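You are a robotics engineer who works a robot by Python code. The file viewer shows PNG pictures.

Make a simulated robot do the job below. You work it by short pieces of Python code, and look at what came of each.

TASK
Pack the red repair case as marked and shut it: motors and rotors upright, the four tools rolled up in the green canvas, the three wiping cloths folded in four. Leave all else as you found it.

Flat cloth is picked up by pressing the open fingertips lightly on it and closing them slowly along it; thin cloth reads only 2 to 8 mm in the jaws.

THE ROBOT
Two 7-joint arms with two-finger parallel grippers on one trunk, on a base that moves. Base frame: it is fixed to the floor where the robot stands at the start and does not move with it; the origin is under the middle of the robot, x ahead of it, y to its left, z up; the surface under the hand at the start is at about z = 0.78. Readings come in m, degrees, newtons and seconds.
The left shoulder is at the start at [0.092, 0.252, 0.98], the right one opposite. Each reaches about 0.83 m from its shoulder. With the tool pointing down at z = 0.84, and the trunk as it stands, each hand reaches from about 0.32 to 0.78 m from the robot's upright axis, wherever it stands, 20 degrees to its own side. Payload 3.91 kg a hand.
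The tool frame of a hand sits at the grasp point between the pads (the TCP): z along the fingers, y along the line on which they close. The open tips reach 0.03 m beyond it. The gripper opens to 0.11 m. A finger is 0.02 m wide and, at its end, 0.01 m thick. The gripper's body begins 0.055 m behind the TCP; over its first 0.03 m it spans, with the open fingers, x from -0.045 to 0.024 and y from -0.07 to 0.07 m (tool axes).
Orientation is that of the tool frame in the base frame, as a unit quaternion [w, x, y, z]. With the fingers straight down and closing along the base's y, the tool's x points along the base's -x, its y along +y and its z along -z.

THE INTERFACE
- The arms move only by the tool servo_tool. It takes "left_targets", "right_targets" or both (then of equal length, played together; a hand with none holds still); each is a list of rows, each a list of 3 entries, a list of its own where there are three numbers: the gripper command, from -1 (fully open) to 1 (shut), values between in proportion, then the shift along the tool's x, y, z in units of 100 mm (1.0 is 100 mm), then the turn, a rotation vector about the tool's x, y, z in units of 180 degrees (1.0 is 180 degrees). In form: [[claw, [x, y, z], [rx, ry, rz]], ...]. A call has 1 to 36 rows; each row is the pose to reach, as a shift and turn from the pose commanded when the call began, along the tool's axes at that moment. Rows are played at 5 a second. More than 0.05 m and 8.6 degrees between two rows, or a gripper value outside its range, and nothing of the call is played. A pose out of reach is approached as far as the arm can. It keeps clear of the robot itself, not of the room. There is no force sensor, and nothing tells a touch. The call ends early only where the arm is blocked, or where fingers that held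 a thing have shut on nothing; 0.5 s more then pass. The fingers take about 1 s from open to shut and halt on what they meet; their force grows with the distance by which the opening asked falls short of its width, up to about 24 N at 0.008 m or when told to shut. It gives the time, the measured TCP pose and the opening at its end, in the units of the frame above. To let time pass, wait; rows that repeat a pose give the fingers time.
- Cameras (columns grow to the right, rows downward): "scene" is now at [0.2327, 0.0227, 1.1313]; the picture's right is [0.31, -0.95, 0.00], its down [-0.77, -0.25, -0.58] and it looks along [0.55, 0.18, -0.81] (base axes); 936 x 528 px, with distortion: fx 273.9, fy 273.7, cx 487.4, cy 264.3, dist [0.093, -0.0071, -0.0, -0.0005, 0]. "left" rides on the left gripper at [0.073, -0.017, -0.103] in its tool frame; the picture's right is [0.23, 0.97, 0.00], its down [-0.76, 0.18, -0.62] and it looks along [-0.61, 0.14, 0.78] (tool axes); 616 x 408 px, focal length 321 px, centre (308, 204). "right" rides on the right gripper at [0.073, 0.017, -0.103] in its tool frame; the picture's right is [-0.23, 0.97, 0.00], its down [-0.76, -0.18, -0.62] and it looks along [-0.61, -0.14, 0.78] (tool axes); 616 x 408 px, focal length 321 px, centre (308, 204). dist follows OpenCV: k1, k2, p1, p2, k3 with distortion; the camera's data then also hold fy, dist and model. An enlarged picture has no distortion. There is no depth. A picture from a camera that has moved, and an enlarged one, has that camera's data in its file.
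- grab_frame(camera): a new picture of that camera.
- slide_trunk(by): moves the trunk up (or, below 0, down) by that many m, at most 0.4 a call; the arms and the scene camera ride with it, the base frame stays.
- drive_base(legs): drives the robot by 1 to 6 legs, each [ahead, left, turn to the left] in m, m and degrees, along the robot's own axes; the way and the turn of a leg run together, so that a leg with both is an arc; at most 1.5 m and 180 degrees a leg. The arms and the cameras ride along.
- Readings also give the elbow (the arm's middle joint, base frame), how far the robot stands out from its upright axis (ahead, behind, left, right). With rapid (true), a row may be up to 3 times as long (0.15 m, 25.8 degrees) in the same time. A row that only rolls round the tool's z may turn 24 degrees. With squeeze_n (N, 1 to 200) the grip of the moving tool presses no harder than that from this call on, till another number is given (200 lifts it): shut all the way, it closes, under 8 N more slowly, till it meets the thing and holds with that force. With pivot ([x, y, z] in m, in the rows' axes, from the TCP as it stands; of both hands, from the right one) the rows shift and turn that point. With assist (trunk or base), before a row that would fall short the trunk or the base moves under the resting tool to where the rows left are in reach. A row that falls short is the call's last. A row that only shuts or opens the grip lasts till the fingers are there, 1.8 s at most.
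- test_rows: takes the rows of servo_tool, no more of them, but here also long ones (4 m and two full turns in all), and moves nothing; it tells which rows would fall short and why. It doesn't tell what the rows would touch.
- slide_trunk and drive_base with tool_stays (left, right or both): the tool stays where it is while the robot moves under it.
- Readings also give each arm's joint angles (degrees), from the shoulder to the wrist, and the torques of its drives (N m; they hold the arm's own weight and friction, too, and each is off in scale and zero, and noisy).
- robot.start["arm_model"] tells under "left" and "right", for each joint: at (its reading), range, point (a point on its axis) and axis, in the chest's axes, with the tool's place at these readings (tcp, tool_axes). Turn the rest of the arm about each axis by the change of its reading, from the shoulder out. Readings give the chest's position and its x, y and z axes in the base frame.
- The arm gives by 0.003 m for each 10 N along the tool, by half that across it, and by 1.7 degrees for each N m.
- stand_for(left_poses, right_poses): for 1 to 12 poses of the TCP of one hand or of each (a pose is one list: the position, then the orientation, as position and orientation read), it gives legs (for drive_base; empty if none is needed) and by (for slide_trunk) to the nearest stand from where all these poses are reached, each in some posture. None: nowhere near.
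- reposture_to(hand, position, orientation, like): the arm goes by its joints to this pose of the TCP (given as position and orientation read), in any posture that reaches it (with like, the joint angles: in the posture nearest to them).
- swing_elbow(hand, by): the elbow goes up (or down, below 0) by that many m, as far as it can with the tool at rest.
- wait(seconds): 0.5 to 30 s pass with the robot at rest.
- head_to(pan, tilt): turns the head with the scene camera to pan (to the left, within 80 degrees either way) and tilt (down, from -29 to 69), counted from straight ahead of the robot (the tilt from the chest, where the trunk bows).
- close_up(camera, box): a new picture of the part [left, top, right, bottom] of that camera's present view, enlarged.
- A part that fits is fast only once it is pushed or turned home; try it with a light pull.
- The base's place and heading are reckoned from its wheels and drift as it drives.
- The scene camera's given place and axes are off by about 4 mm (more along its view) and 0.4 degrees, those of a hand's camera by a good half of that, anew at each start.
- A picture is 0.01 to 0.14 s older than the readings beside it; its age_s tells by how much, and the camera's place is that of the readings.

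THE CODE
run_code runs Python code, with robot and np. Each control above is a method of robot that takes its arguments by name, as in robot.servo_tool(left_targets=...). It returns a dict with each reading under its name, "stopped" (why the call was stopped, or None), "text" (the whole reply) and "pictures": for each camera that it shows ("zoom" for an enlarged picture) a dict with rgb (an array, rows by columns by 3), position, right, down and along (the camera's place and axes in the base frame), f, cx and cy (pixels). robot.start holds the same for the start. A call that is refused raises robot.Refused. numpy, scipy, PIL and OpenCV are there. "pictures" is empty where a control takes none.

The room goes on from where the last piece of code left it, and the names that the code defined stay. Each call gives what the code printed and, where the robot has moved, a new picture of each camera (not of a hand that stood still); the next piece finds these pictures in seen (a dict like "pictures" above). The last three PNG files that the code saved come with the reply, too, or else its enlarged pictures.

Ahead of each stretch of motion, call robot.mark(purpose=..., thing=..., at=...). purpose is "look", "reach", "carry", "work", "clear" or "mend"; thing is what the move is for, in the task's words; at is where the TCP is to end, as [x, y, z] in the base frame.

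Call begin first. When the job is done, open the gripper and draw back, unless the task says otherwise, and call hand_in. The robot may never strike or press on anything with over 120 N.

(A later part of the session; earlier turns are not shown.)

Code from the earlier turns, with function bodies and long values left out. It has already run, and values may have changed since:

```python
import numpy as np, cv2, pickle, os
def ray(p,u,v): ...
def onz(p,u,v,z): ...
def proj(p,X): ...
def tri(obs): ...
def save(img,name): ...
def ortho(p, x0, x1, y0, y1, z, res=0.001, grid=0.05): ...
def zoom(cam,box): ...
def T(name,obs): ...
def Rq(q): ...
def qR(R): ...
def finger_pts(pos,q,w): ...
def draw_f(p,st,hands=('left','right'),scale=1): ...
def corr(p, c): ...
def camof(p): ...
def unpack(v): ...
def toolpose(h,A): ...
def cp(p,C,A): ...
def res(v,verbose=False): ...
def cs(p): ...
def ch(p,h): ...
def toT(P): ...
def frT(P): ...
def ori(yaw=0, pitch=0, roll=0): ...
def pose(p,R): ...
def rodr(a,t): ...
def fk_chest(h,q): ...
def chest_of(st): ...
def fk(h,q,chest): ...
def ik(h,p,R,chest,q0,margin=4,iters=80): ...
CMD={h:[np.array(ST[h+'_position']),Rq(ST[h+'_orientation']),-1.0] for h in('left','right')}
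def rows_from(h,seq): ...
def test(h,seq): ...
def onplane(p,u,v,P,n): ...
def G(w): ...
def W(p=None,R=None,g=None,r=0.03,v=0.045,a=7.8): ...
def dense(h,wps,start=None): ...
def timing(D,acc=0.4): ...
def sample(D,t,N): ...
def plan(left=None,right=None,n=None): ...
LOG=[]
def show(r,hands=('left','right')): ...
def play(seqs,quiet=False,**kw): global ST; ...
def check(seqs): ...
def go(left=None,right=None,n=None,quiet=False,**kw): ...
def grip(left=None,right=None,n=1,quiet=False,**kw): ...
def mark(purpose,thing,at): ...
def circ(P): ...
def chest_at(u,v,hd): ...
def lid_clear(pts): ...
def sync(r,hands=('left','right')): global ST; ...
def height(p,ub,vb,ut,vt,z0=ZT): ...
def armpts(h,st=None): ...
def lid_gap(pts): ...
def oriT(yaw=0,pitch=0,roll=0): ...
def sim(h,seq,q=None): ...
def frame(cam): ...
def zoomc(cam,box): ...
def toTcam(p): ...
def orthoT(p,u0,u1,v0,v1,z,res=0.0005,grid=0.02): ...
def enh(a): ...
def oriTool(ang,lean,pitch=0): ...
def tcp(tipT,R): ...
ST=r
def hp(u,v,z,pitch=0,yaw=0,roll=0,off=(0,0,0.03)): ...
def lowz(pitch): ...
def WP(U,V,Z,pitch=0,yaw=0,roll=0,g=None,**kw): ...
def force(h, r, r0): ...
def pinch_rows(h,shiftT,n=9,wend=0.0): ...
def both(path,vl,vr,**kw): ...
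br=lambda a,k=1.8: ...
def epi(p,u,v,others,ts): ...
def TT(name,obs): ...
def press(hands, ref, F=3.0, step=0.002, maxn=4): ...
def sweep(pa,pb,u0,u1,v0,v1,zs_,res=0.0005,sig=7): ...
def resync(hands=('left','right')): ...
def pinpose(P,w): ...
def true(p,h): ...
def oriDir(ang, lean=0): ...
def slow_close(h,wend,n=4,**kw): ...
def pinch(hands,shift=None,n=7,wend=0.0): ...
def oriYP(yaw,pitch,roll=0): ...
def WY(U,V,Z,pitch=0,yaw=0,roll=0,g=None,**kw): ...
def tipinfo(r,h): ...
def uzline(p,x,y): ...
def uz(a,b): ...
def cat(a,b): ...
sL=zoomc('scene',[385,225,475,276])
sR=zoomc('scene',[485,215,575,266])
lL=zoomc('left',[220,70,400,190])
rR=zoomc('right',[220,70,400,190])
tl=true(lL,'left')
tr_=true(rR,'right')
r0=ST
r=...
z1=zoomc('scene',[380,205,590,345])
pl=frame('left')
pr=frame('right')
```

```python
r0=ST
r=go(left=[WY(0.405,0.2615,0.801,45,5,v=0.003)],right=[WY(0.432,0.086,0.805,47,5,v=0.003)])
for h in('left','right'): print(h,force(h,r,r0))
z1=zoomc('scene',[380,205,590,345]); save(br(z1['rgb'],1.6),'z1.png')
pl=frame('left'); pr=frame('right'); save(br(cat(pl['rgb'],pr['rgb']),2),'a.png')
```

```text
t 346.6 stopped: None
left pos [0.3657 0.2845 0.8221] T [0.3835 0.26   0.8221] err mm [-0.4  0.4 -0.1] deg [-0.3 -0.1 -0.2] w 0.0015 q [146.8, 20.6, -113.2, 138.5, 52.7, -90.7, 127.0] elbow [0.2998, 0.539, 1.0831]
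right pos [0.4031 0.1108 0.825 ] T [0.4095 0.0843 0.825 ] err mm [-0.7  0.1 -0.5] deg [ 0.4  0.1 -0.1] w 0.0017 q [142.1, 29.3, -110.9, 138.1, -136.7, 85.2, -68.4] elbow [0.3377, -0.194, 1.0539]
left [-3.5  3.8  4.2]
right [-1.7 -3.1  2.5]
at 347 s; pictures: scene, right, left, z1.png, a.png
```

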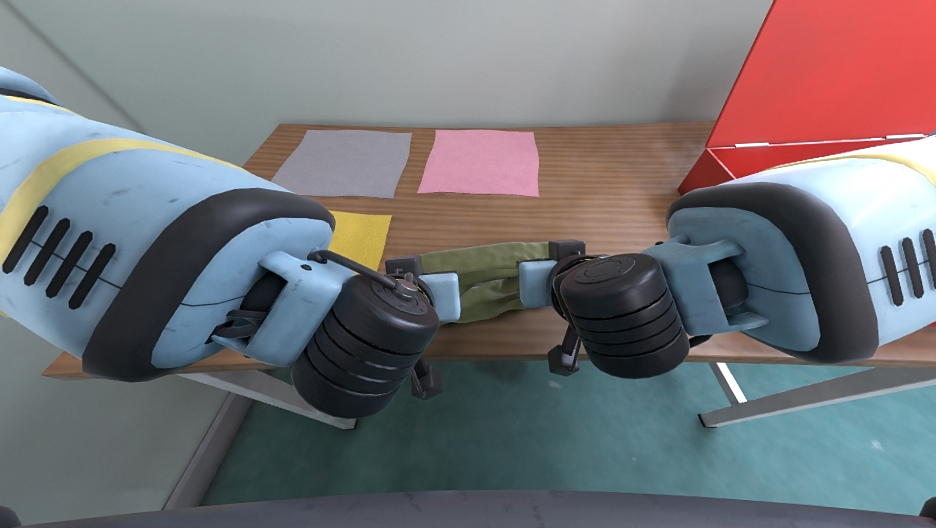

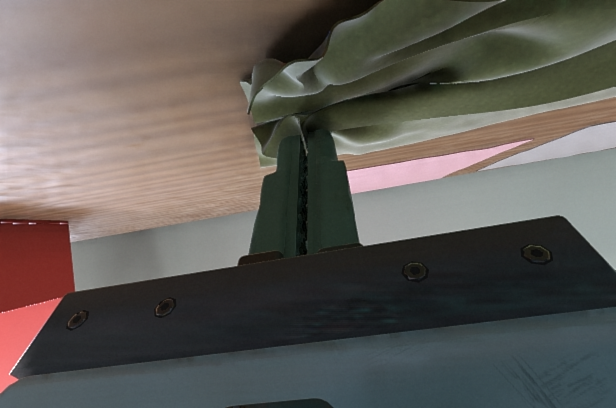

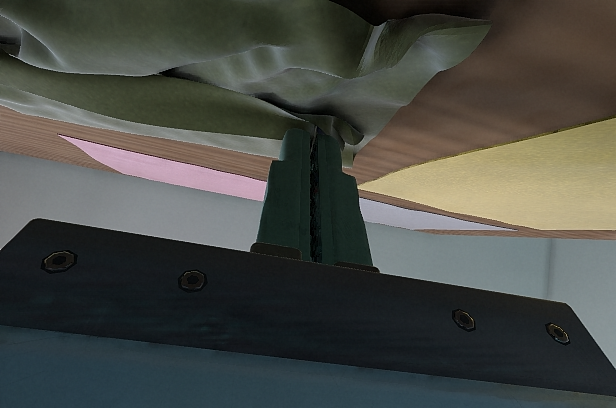

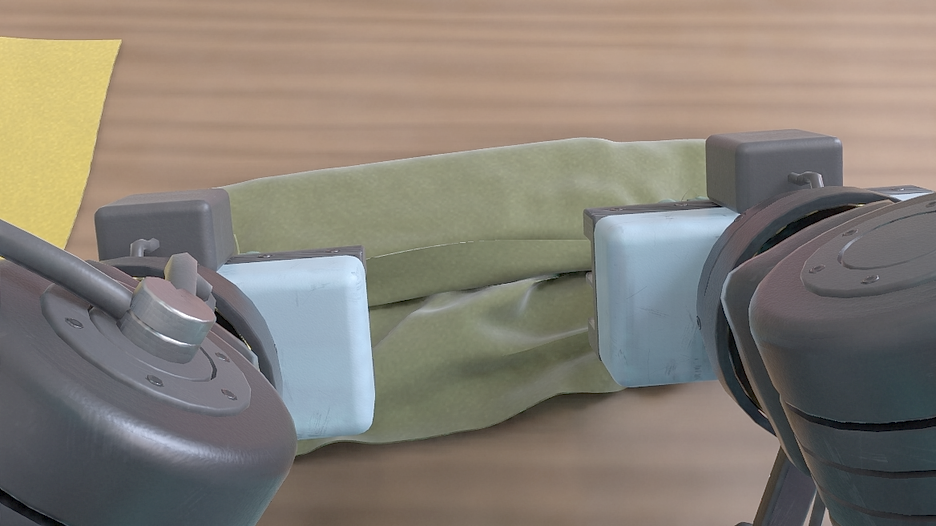

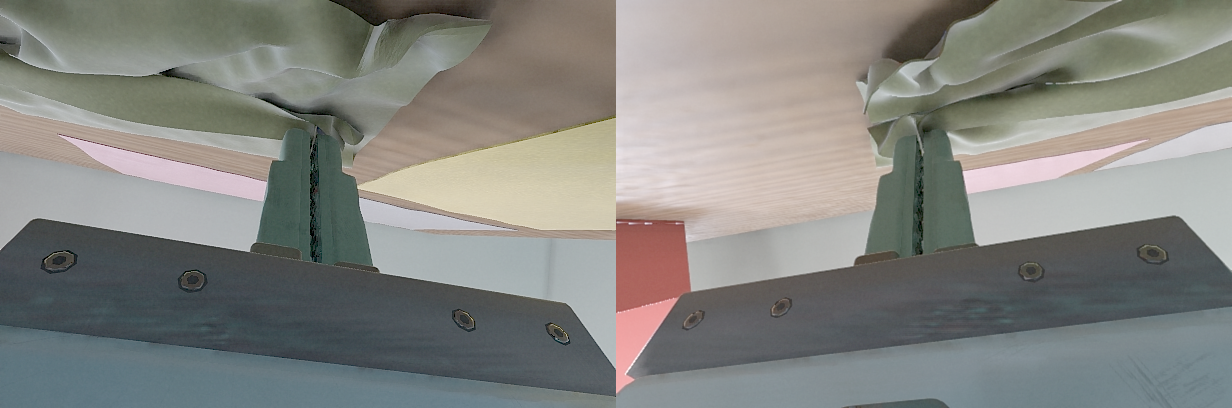

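```python
mark('reach','green canvas',frT([0.335,0.258,0.86]))
r=go(left=[WY(0.403,0.270,0.802,44,5,g=G(0.024),v=0.008,r=0.002),WY(0.385,0.276,0.816,32,7,g=G(0.03)),WY(0.345,0.265,0.832,15,10),WY(0.335,0.26,0.828,12,10)],
     right=[WY(0.431,0.077,0.806,46,5,g=G(0.024),v=0.008,r=0.002),WY(0.412,0.068,0.822,34,7,g=G(0.03)),WY(0.385,0.085,0.836,17,10),WY(0.378,0.095,0.832,12,10)])
z1=zoomc('scene',[380,205,590,345]); save(br(z1['rgb'],1.6),'z1.png')
pl=frame('left'); pr=frame('right')
o=orthoT(pl,0.29,0.41,0.20,0.34,0.784,res=0.0002,grid=0.01); save(br(np.array(o),1.4),'ol.png')
o=orthoT(pr,0.33,0.45,0.03,0.17,0.786,res=0.0002,grid=0.01); save(br(np.array(o),1.4),'or.png')
```

```text
t 348.6 stopped: None
left pos [0.3107 0.2799 0.8576] T [0.3283 0.259  0.8576] err mm [-0.6  0.1  0.3] deg [ 0.3  0.1 -0.2] w 0.0298 q [149.3, 27.6, -98.1, 131.2, 95.6, -83.7, 112.0] elbow [0.2799, 0.5742, 1.093]
right pos [0.3641 0.1183 0.8613] T [0.371  0.0943 0.8613] err mm [-0.8  0.3 -0. ] deg [-0.2  0.1 -0. ] w 0.0306 q [149.1, 29.8, -99.9, 124.6, -85.3, 79.2, -96.1] elbow [0.3262, -0.1962, 1.0891]
at 349 s; pictures: scene, right, left, z1.png, ol.png, or.png
```

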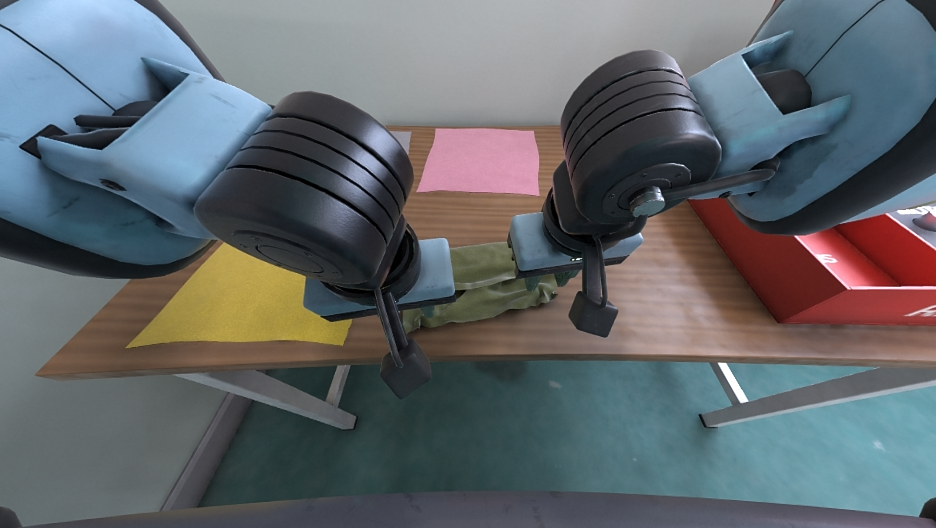

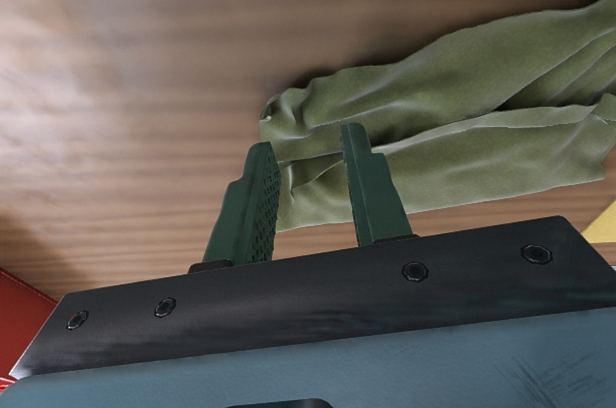

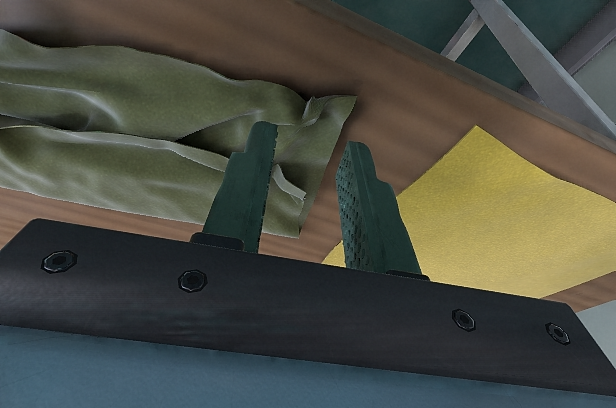

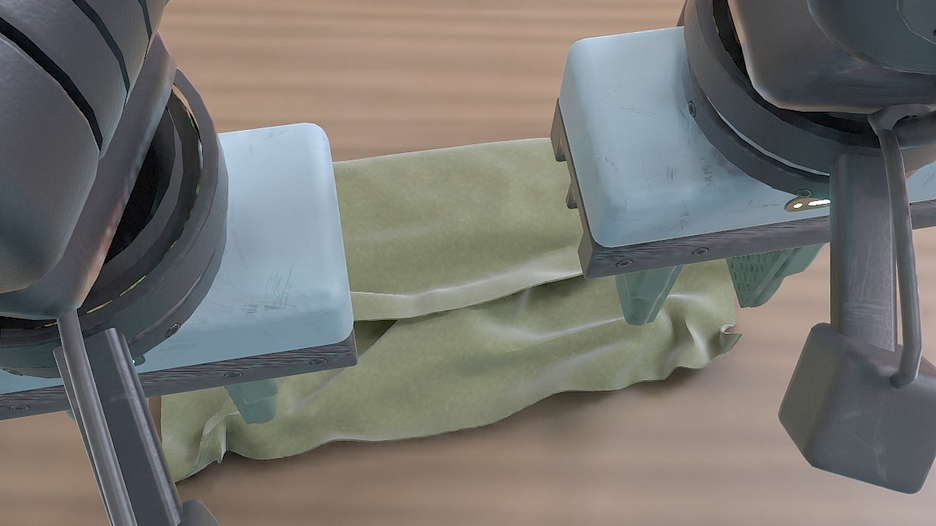

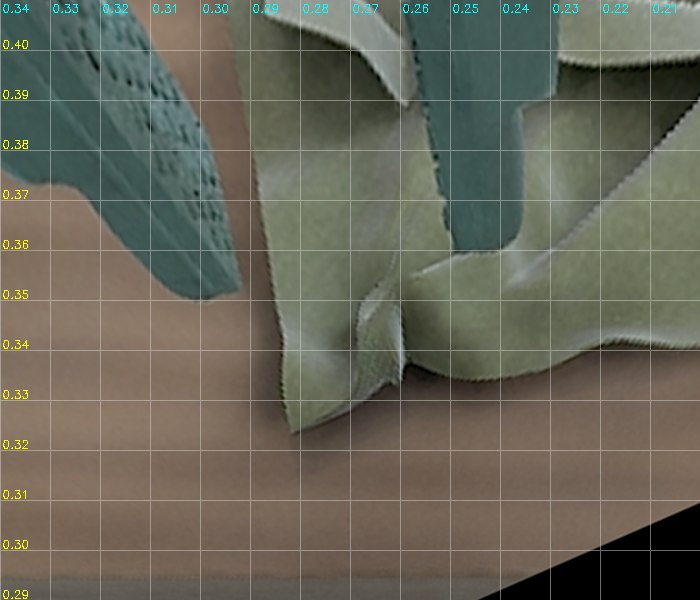

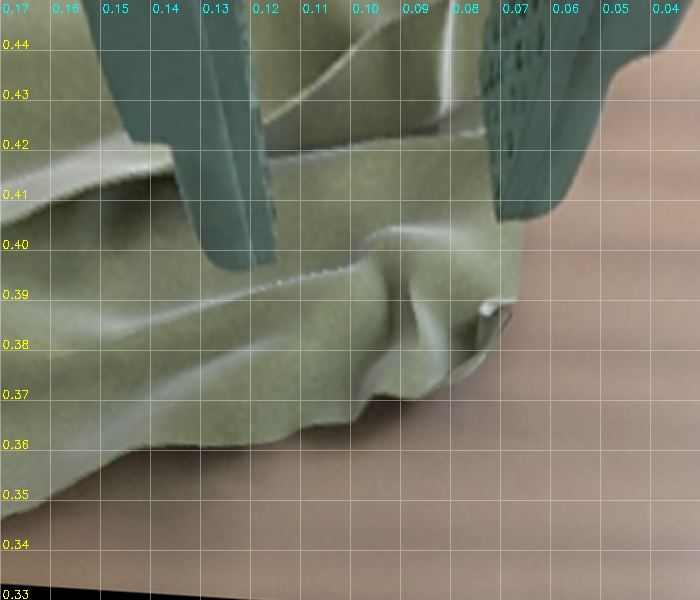

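```python
o=orthoT(pr,0.33,0.53,0.03,0.33,0.797,res=0.0003,grid=0.01); save(br(np.array(o),1.6),'or.png')
o=orthoT(true(pl,'left'),0.33,0.53,0.03,0.33,0.797,res=0.0003,grid=0.01); save(br(np.array(o),1.6),'ol.png')
for nm,px,z in [('back',(340,161),0.795),('back',(540,139),0.797),('front',(400,318),0.792),('front',(570,279),0.795)]:
    print(nm,z,toT(onz(z1,*px,z)))
r0=go(left=[WY(0.335,0.263,0.80,2,12,g=G(0.026)),WY(0.335,0.263,0.79,0,12,v=0.02)],right=[WY(0.369,0.091,0.803,2,12,g=G(0.026)),WY(0.369,0.091,0.793,0,12,v=0.02)])
r=go(left=[WY(0.335,0.263,0.7818,0,12,v=0.02)],right=[WY(0.369,0.091,0.7852,0,12,v=0.02)])
for h in('left','right'): print(h,force(h,r,r0))
```

```text
back 0.795 [0.4711 0.2295 0.795 ]
back 0.797 [0.4817 0.1416 0.797 ]
front 0.792 [0.392  0.2004 0.792 ]
front 0.795 [0.4081 0.1327 0.795 ]
t 350.3 stopped: None
left pos [0.3162 0.2847 0.8206] T [0.3341 0.2635 0.8206] err mm [-0.9  0.4  0.6] deg [ 0.  -0.1  0.1] w 0.0258 q [142.0, 30.3, -99.5, 125.7, 99.6, -81.1, 105.6] elbow [0.285, 0.589, 1.0528]
right pos [0.3618 0.1146 0.8227] T [0.3685 0.0908 0.8227] err mm [-0.5 -0.3 -0.3] deg [-0.2  0.1 -0.1] w 0.0236 q [143.0, 28.6, -101.3, 118.3, -79.1, 80.6, -104.5] elbow [0.339, -0.1891, 1.0591]
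t 351.0 stopped: None
left pos [0.316  0.2851 0.8123] T [0.3339 0.2639 0.8123] err mm [-1.1  0.8  0.5] deg [ 0.  -0.1  0.1] w 0.0258 q [141.1, 30.2, -100.2, 125.8, 98.3, -80.6, 105.9] elbow [0.2861, 0.589, 1.049]
right pos [0.3617 0.1143 0.8152] T [0.3684 0.0905 0.8152] err mm [-0.6 -0.6  0. ] deg [-0.2  0.1 -0.1] w 0.0266 q [142.2, 28.5, -101.9, 118.5, -80.1, 80.1, -104.2] elbow [0.3401, -0.189, 1.0538]
left [-0.6 -1.2 -1.4]
right [-1.1 -1.3  1.3]
at 351 s; pictures: scene, right, left, or.png, ol.png
```

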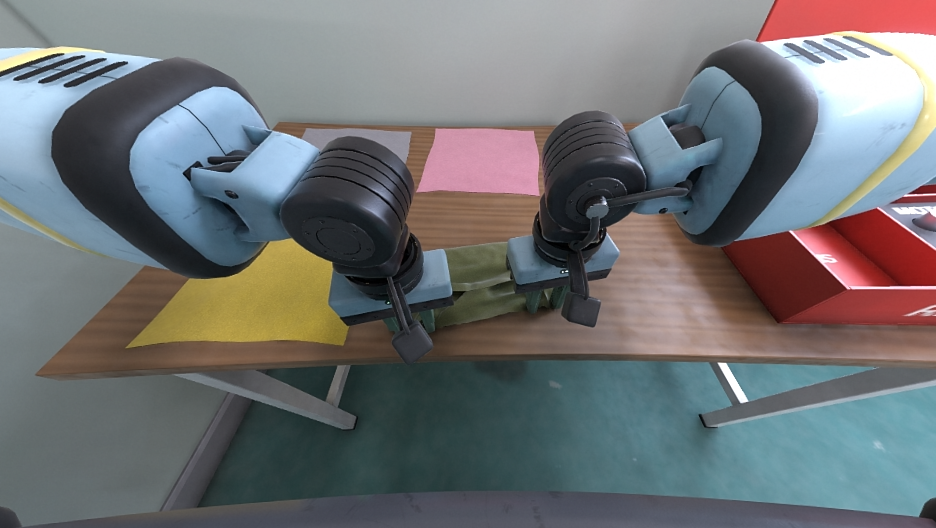

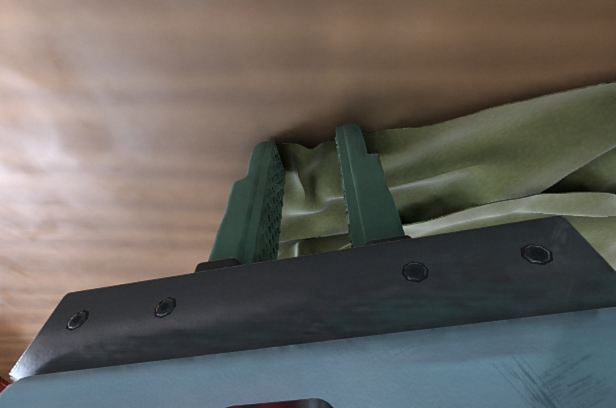

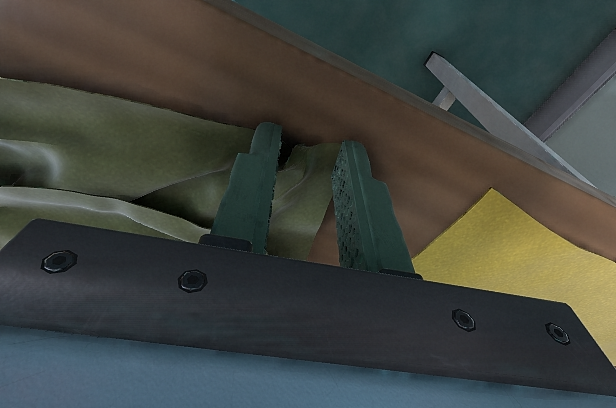

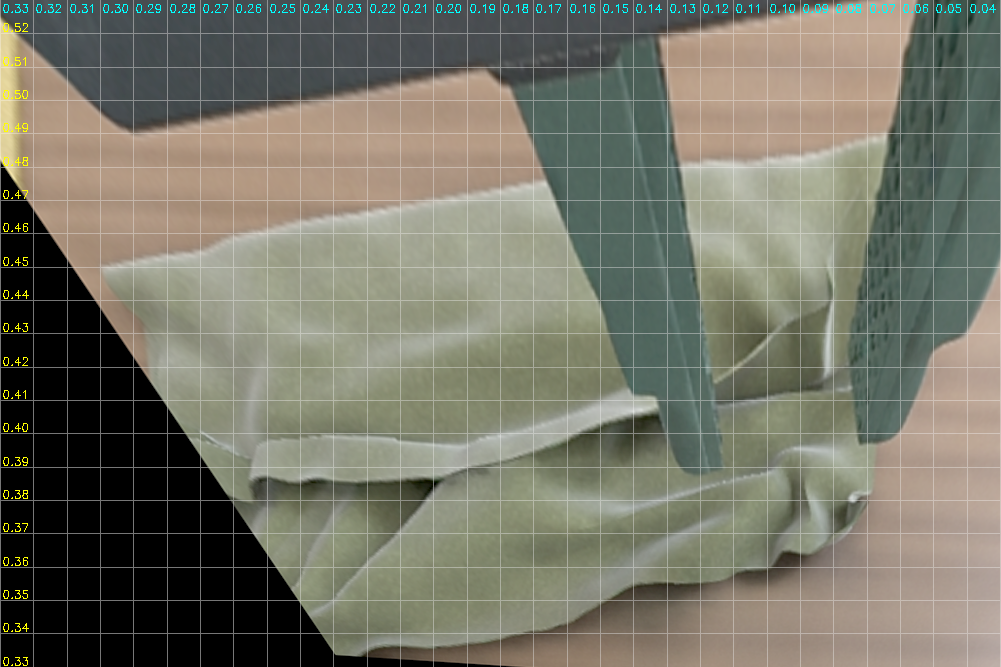

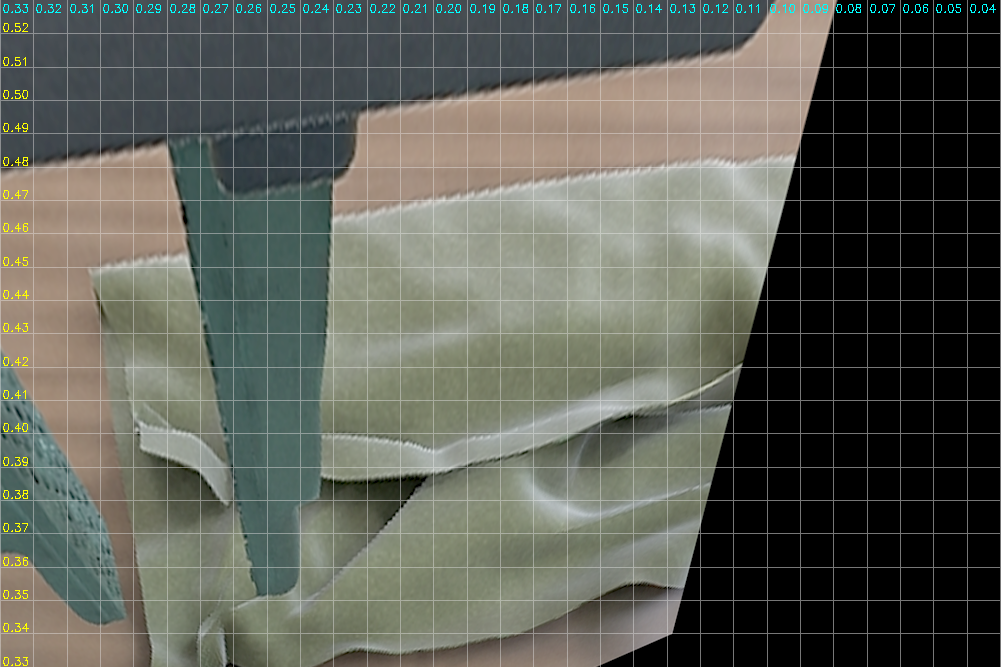

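```python
mark('work','green canvas',frT([0.47,0.26,0.84]))
r=pinch(['left','right'],{'left':[0.0012,-0.006,0],'right':[-0.0012,0.006,0]},n=5,wend=0.001)
r0=ST
r=go(left=[WY(0.345,0.258,0.812,-5,11,v=0.025),WY(0.378,0.260,0.843,-20,9,v=0.025),WY(0.412,0.261,0.846,-32,8,v=0.025)],
     right=[WY(0.376,0.097,0.815,-5,11,v=0.025),WY(0.405,0.097,0.846,-20,9,v=0.025),WY(0.436,0.098,0.85,-32,8,v=0.025)])
z1=zoomc('scene',[380,185,600,335]); save(br(z1['rgb'],1.6),'z1.png')
```

```text
t 357.1 stopped: None
left pos [0.3175 0.279  0.8124] T [0.335  0.2577 0.8124] err mm [-1.2  0.6  0.6] deg [ 0.3 -0.2  0.1] w 0.0025 q [141.0, 29.0, -100.0, 125.0, 98.3, -80.7, 106.4] elbow [0.29, 0.5819, 1.0489]
right pos [0.36   0.1201 0.8155] T [0.3671 0.0964 0.8155] err mm [-0.7 -0.7  0.3] deg [0. 0. 0.] w 0.0068 q [142.0, 27.7, -101.6, 118.2, -80.1, 79.9, -103.6] elbow [0.342, -0.1841, 1.0541]
t 359.1 stopped: None
left pos [0.4086 0.2902 0.8718] T [0.4267 0.2629 0.8718] err mm [-1.1 -0.4  0.4] deg [ 0.2 -0.1  0. ] w 0.0025 q [135.6, 22.7, -93.6, 82.6, 127.8, -102.2, 71.3] elbow [0.3101, 0.5479, 1.0249]
right pos [0.443  0.1291 0.8752] T [0.4505 0.0999 0.8752] err mm [-1.2 -0.4 -0.2] deg [0.1 0.1 0. ] w 0.0068 q [140.1, 12.9, -101.8, 70.5, -50.5, 107.4, -129.4] elbow [0.3609, -0.1, 1.0491]
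at 359 s; pictures: scene, right, left, z1.png
```

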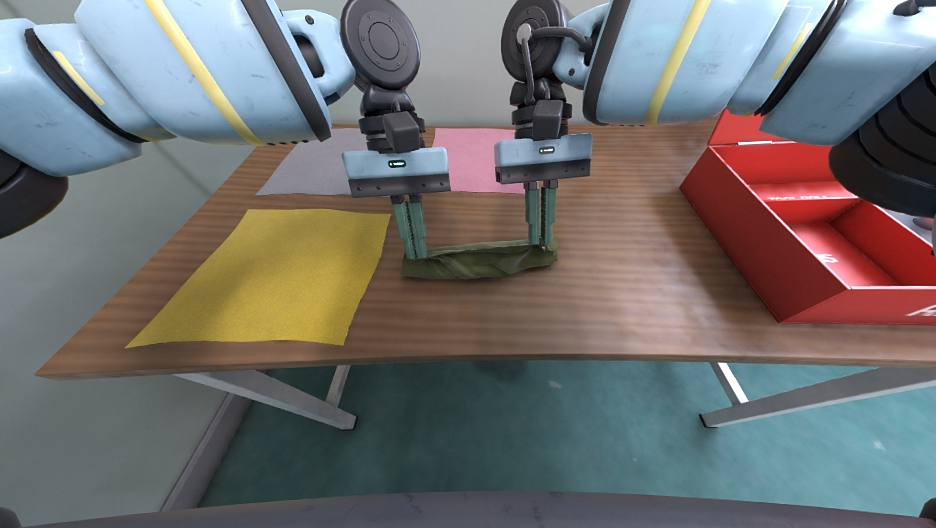

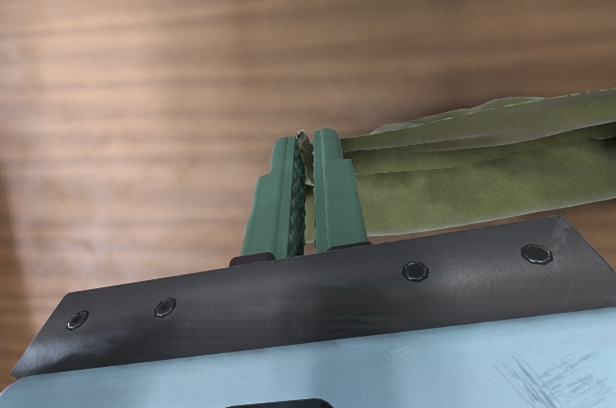

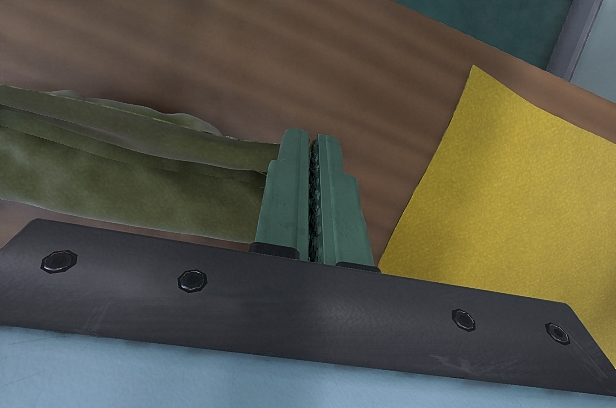

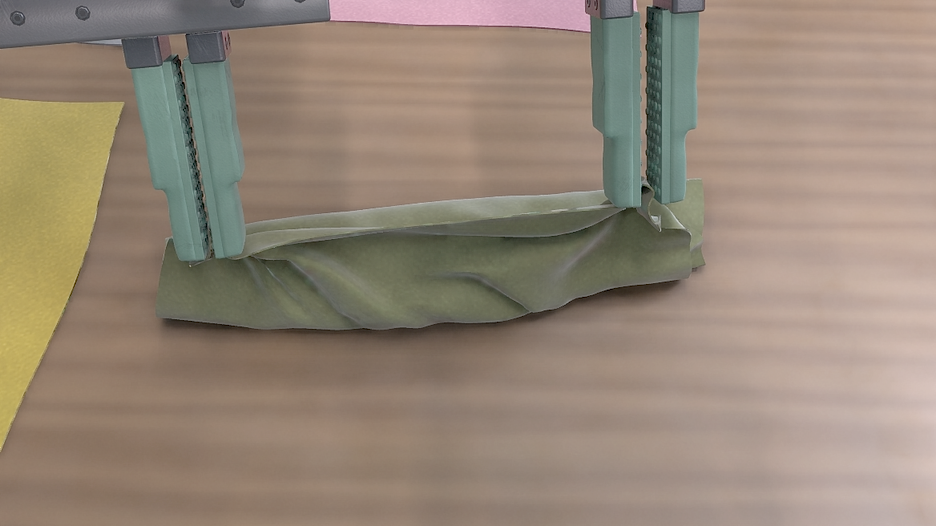

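```python
r=go(left=[WY(0.445,0.264,0.833,-42,7,v=0.02),WY(0.466,0.267,0.811,-50,7,v=0.02)],
     right=[WY(0.471,0.101,0.837,-42,7,v=0.02),WY(0.493,0.103,0.815,-50,7,v=0.02)])
z1=zoomc('scene',[380,185,600,335]); save(br(z1['rgb'],1.6),'z1.png')
pl=frame('left'); pr=frame('right'); save(br(cat(pl['rgb'],pr['rgb']),1.8),'a.png')
```

```text
right hand would fall short: row 4, 5 (row 4: joint 3, 6 at its end (1 is at the shoulder); short by 0.02 m and 4.0 degrees; no clear posture reaches the last pose from here; it does with the base 0.1 m ahead and 0.0 to the left; it does with the tool turned by [17.0, -18.0, -16.0] degrees about the base axes; with assist the robot looks for a place from which the rows are in reach)
Traceback (most recent call last):
  File "code153", line 1, in <module>
    r=go(left=[WY(0.445,0.264,0.833,-42,7,v=0.02),WY(0.466,0.267,0.811,-50,7,v=0.02)],
  File "code13", line 71, in go
    if 'fall short' in t: print(t); raise RuntimeError('not in reach')
                                    ^^^^^^^^^^^^^^^^^^^^^^^^^^^^^^^^^^
RuntimeError: not in reach
at 359 s; pictures: scene
```

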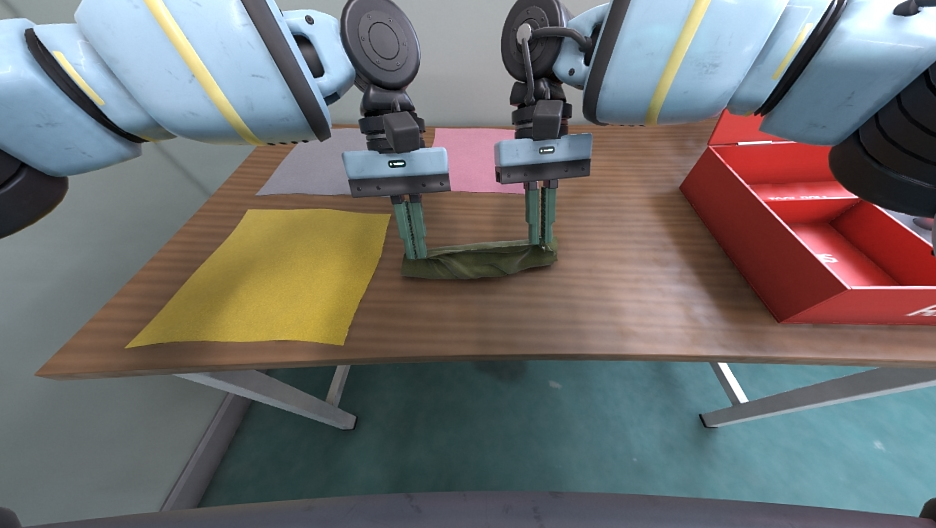

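```python
r=go(left=[WY(0.445,0.264,0.833,-40,7,v=0.02),WY(0.466,0.267,0.811,-45,7,v=0.02)],
     right=[WY(0.471,0.101,0.837,-37,7,v=0.02),WY(0.493,0.103,0.815,-39,7,v=0.02)])
z1=zoomc('scene',[380,185,600,335]); save(br(z1['rgb'],1.6),'z1.png')
pl=frame('left'); pr=frame('right'); save(br(cat(pl['rgb'],pr['rgb']),1.8),'a.png')
```

```text
t 360.8 stopped: None
left pos [0.4676 0.3009 0.8324] T [0.4862 0.2698 0.8324] err mm [-0.8  0.1  0.2] deg [-0.1 -0.3  0.1] w 0.0025 q [129.5, 10.2, -99.4, 49.7, 132.0, -115.1, 52.4] elbow [0.332, 0.479, 0.9901]
right pos [0.5028 0.139  0.839 ] T [0.5108 0.1059 0.839 ] err mm [-1.   0.5  0.7] deg [-0.3 -0.1 -0.2] w 0.0017 q [137.5, -6.5, -128.7, 31.9, -33.7, 115.5, -153.5] elbow [0.356, 0.0069, 1.022]
at 361 s; pictures: scene, right, left, z1.png, a.png
```

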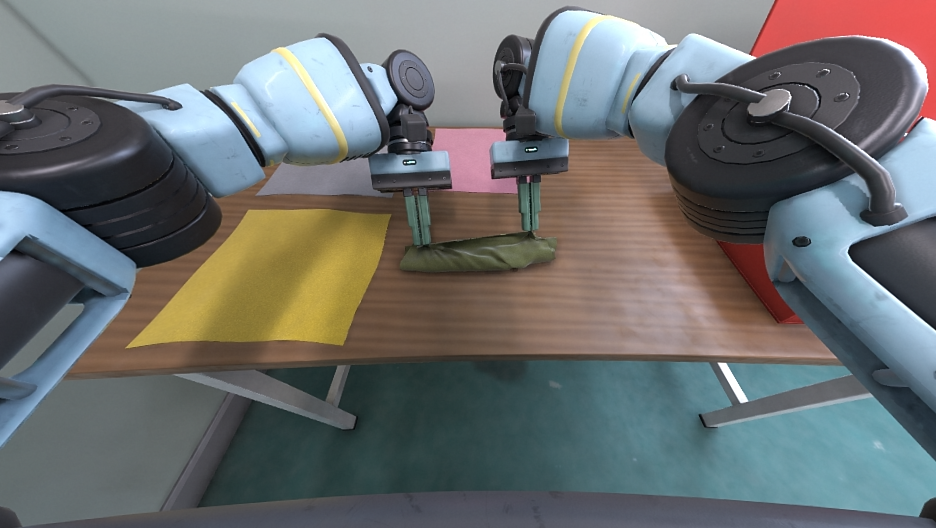

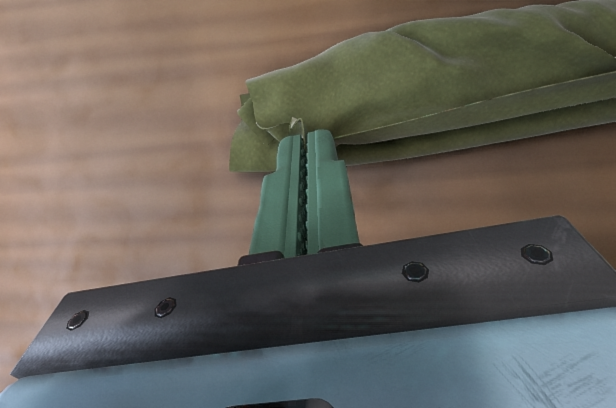

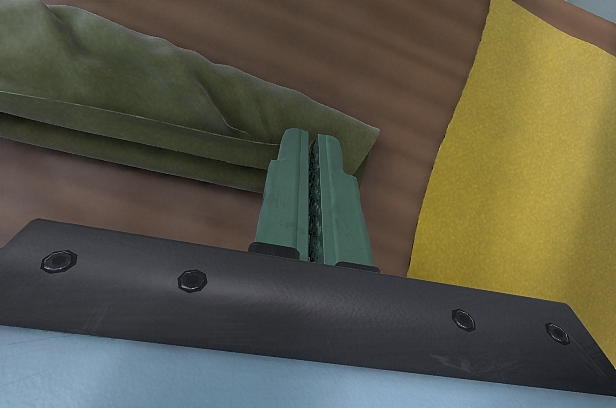

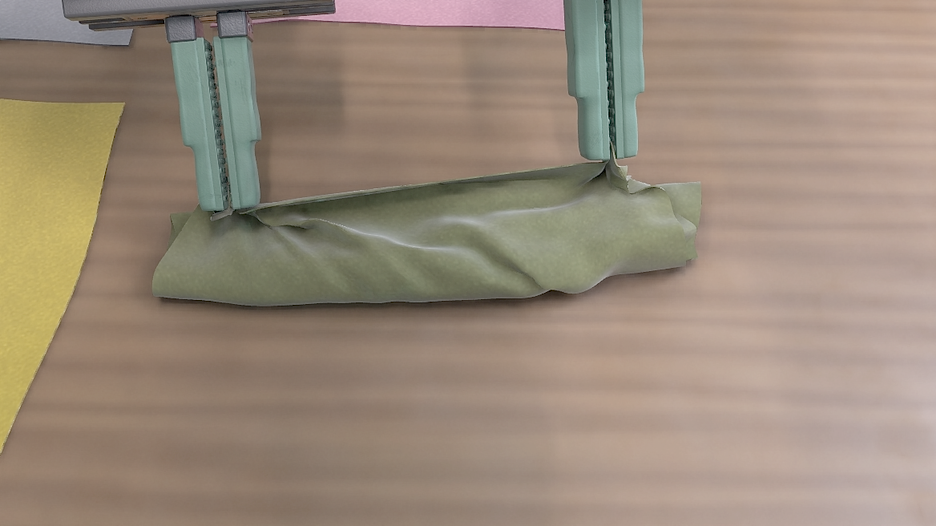

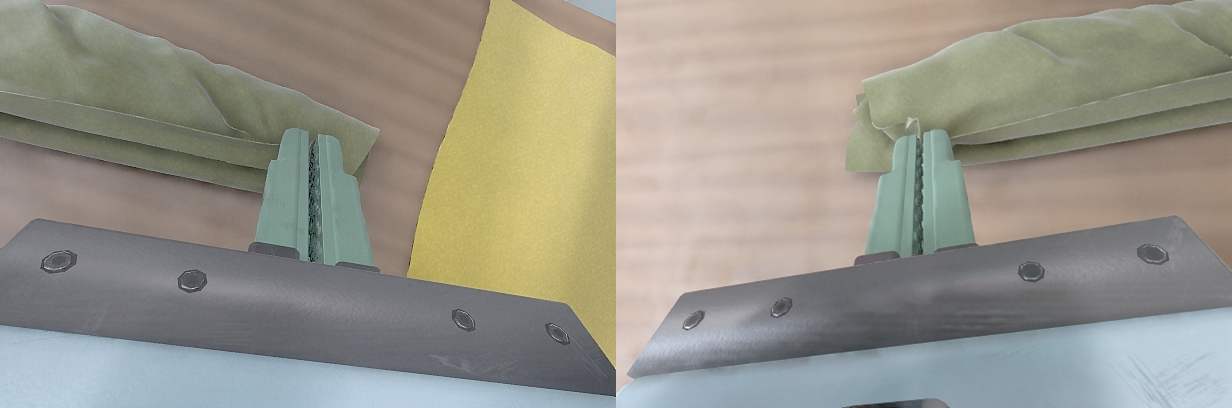

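```python
o=orthoT(pr,0.38,0.54,0.03,0.33,0.793,res=0.0003,grid=0.01); save(br(np.array(o),1.6),'or.png')
o=orthoT(true(pl,'left'),0.38,0.54,0.03,0.33,0.793,res=0.0003,grid=0.01); save(br(np.array(o),1.6),'ol.png')
o=orthoT(z1,0.38,0.54,0.03,0.33,0.79,res=0.0003,grid=0.01); save(br(np.array(o),1.2),'os.png')
print(toT(pr['position']),toT(pl['position']))
```

```text
[0.5169 0.124  0.9636] [0.5072 0.2569 0.952 ]
at 361 s; pictures: or.png, ol.png, os.png
```

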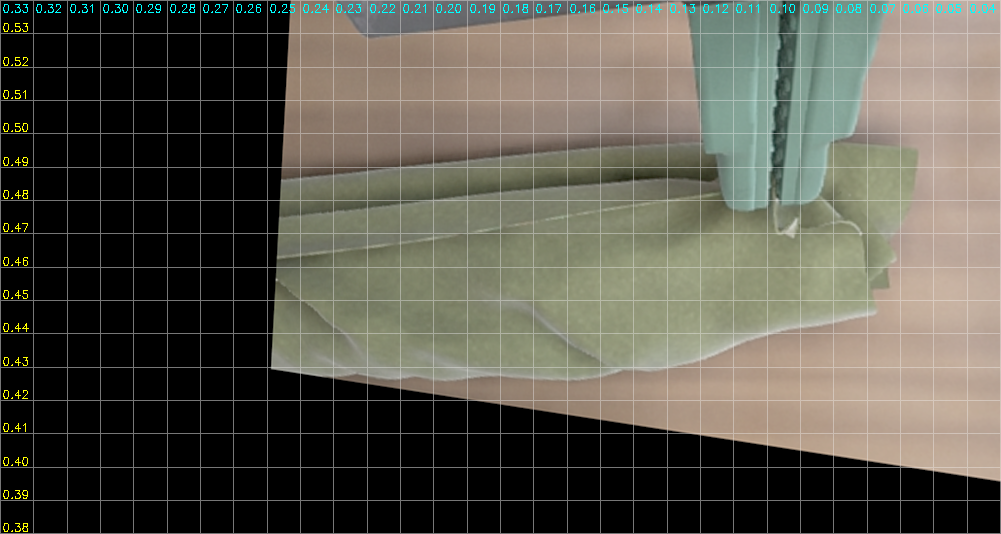

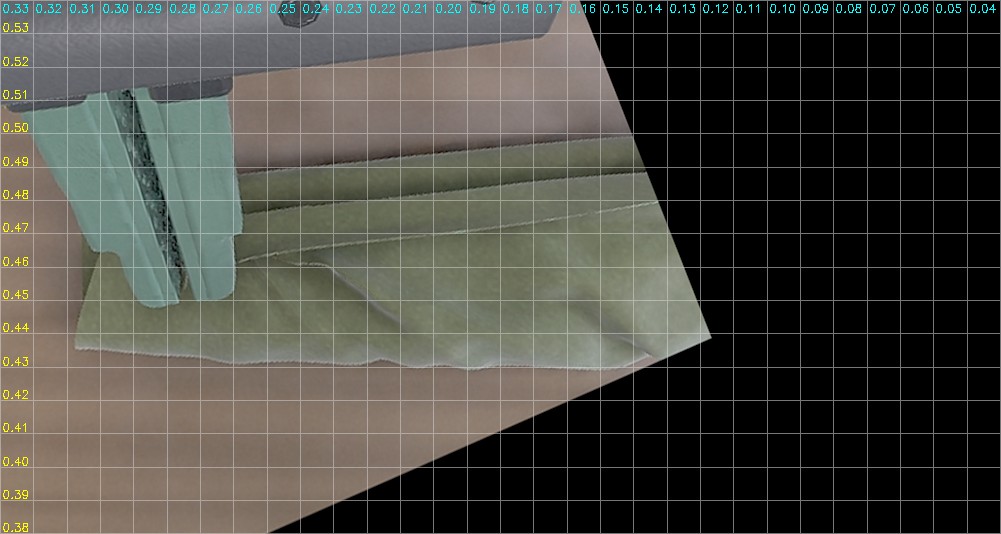

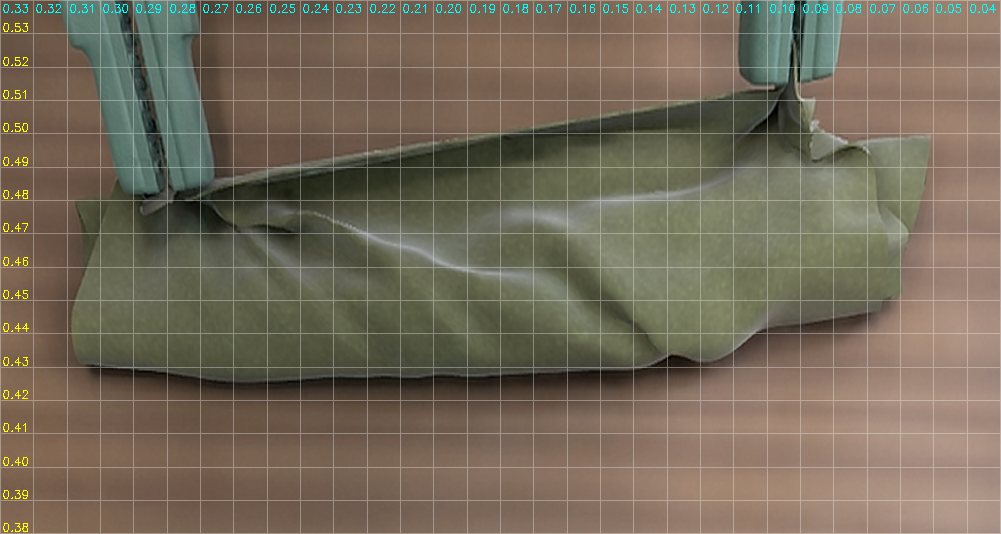

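```python
mark('clear','green canvas',frT([0.46,0.29,0.87]))
r=go(left=[WY(0.470,0.269,0.807,-45,7,v=0.004,r=0.001),WY(0.477,0.279,0.806,-44,7,g=G(0.024),v=0.006,r=0.002),WY(0.492,0.29,0.82,-34,5,g=G(0.028)),WY(0.475,0.29,0.842,-12,3),WY(0.458,0.285,0.838,0,3)],
     right=[WY(0.496,0.101,0.810,-38,7,v=0.004,r=0.001),WY(0.502,0.092,0.808,-37,7,g=G(0.024),v=0.006,r=0.002),WY(0.512,0.082,0.822,-29,5,g=G(0.028)),WY(0.492,0.078,0.845,-10,3),WY(0.472,0.08,0.84,0,3)])
z1=zoomc('scene',[380,195,590,313]); save(br(z1['rgb'],1.6),'z1.png')
pl=frame('left'); pr=frame('right')
lL=zoomc('left',[130,0,400,179]); rR=zoomc('right',[216,0,486,179]); save(br(cat(lL['rgb'],rR['rgb']),1.8),'a.png')
o=orthoT(z1,0.40,0.54,0.03,0.33,0.79,res=0.0003,grid=0.01); save(br(np.array(o),1.2),'os.png')
```

```text
t 363.5 stopped: None
left pos [0.4379 0.3146 0.8687] T [0.4575 0.2854 0.8687] err mm [-0.5  0.3  0.7] deg [-0.1 -0.4 -0.1] w 0.0272 q [147.9, 28.6, -103.9, 100.4, 107.4, -83.3, 71.4] elbow [0.2809, 0.58, 1.0841]
right pos [0.4652 0.1109 0.8707] T [0.4714 0.0803 0.8707] err mm [-0.6  0.3  0.7] deg [ 0.  -0.2 -0.1] w 0.0264 q [154.7, 22.7, -113.6, 95.4, -65.1, 76.7, -118.5] elbow [0.327, -0.1599, 1.1192]
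at 363 s; pictures: scene, right, left, z1.png, a.png, os.png
```

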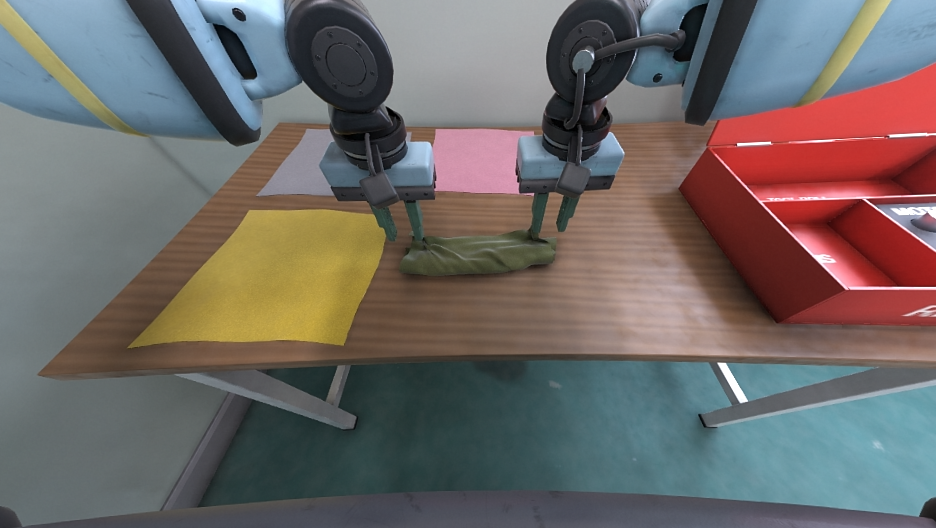

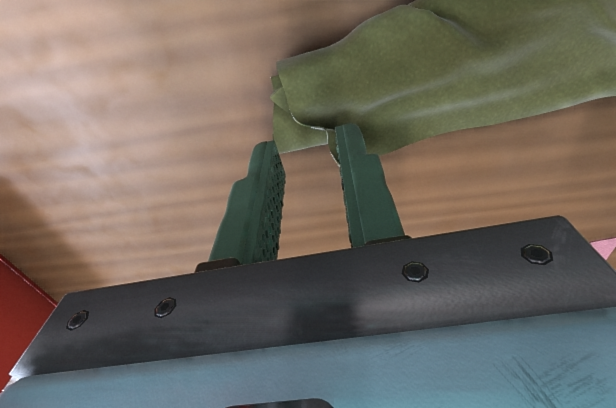

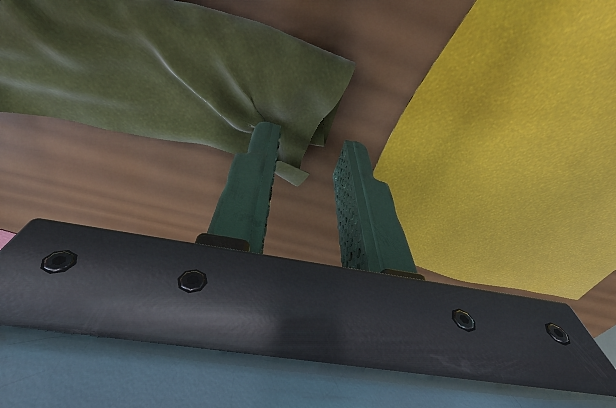

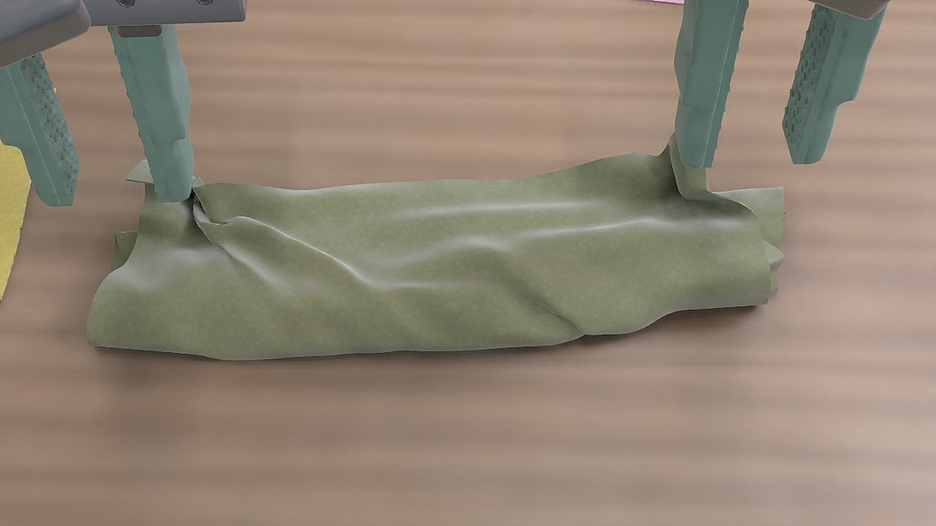

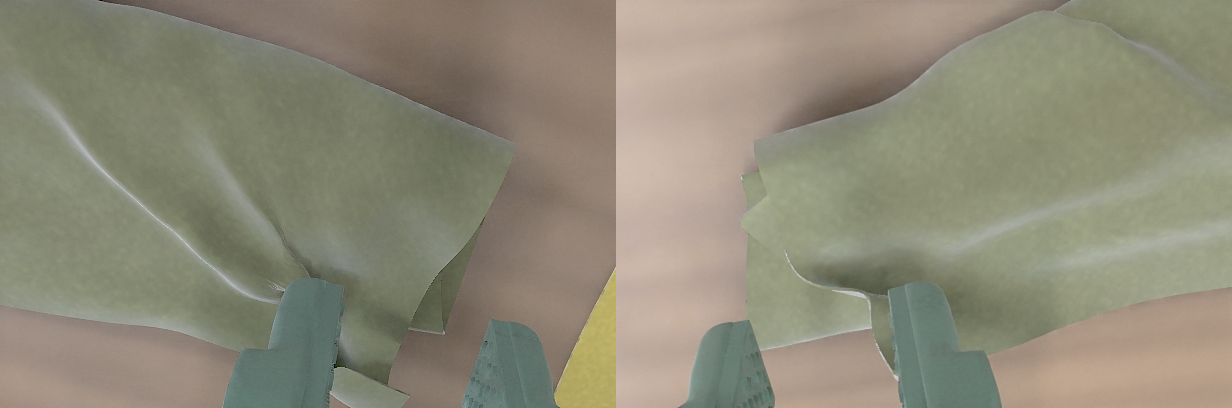

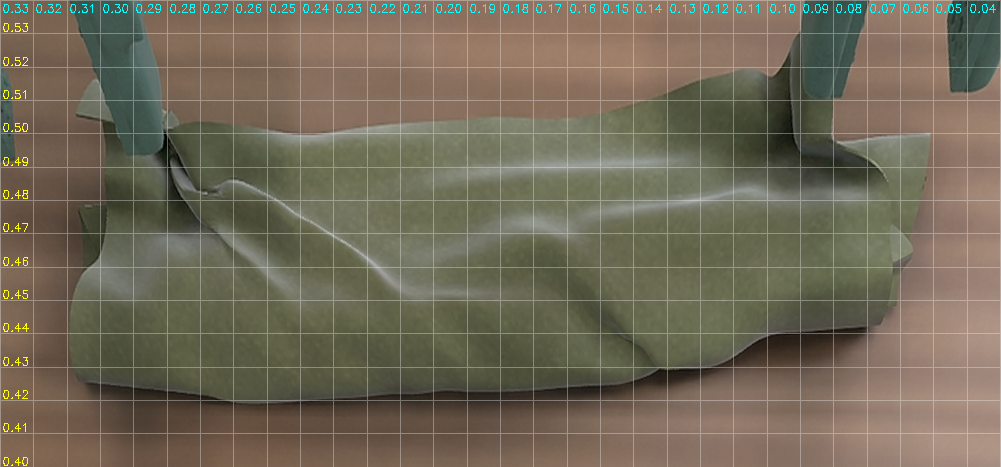

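```python
print([k for k in ST.keys()])
last=None
for r_ in LOG:
    k=[x for x in r_ if 'chest' in x][0]
    c=np.round(toT(np.array(r_[k]).ravel()[:3]),2)
    if last is None or np.abs(c-last).max()>0.02: print(r_['t'],c); last=c
print(ST['text'][-900:])
ps=frame('scene')
for px in [(352,427),(705,425)]: print(toT(onz(ps,*px,0.0)))
```

```text
['stopped', 'text', 't', 'left_position', 'left_orientation', 'left_gripper_width', 'left_joint angles', 'left_joint torques', 'left_elbow', 'right_position', 'right_orientation', 'right_gripper_width', 'right_joint angles', 'right_joint torques', 'right_elbow', "left joints allow a turn about the tool's z of", "right joints allow a turn about the tool's z of", 'trunk travel left (down, up)', 'robot x, y, heading', 'stands out', 'chest position', 'chest axes', 'head pan, tilt', 'pictures']
3.7 [ 0.08 -0.    0.99]
30.3 [0.17 0.26 0.99]
107.6 [0.06 0.16 0.99]
152.4 [0.06 0.01 0.99]
287.7 [0.06 0.17 0.99]
340.1 [0.01 0.17 0.99]
eft_gripper_width: 0.0272
left_joint angles: [147.9, 28.6, -103.9, 100.4, 107.4, -83.3, 71.4]
left_joint torques: [17.97, -0.1, 8.39, -1.31, -0.04, 0.0, -0.01]
left_elbow: [0.2809, 0.58, 1.0841]
right_position: [0.4652, 0.1109, 0.8707]
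right_orientation: [0.002, -0.058, 0.998, 0.0]
right_gripper_width: 0.0264
right_joint angles: [154.7, 22.7, -113.6, 95.4, -65.1, 76.7, -118.5]
right_joint torques: [13.71, -0.75, 7.19, -4.74, -0.03, 0.31, 0.01]
right_elbow: [0.327, -0.1599, 1.1192]
left joints allow a turn about the tool's z of: [240.0, -110.0]
right joints allow a turn about the tool's z of: [300.0, -50.0]
trunk travel left (down, up): [-0.239, 0.275]
robot x, y, heading: [-0.0708, 0.172, 3.6]
stands out: [0.59, 0.32, 0.46, 0.43]
chest position: [0.0021, 0.1751, 0.9926]
chest axes: [[0.7993, 0.0521, -0.5987], [-0.0651, 0.9979, -0.0001], [0.5974, 0.039, 0.801]]
head pan, tilt: [0.0, 52.1]
[0.3362 0.6408 0.    ]
[ 0.3454 -0.5799  0.    ]
at 363 s; pictures: none, as the robot has not moved
```

```python
mark('look','floor beside the red repair case',CMD['right'][0])
r=robot.head_to(pan=-65,tilt=60); ST=r
ps=frame('scene'); save(br(ps['rgb'],1.4),'s.png')
```

```text
at 365 s; pictures: scene, s.png
```

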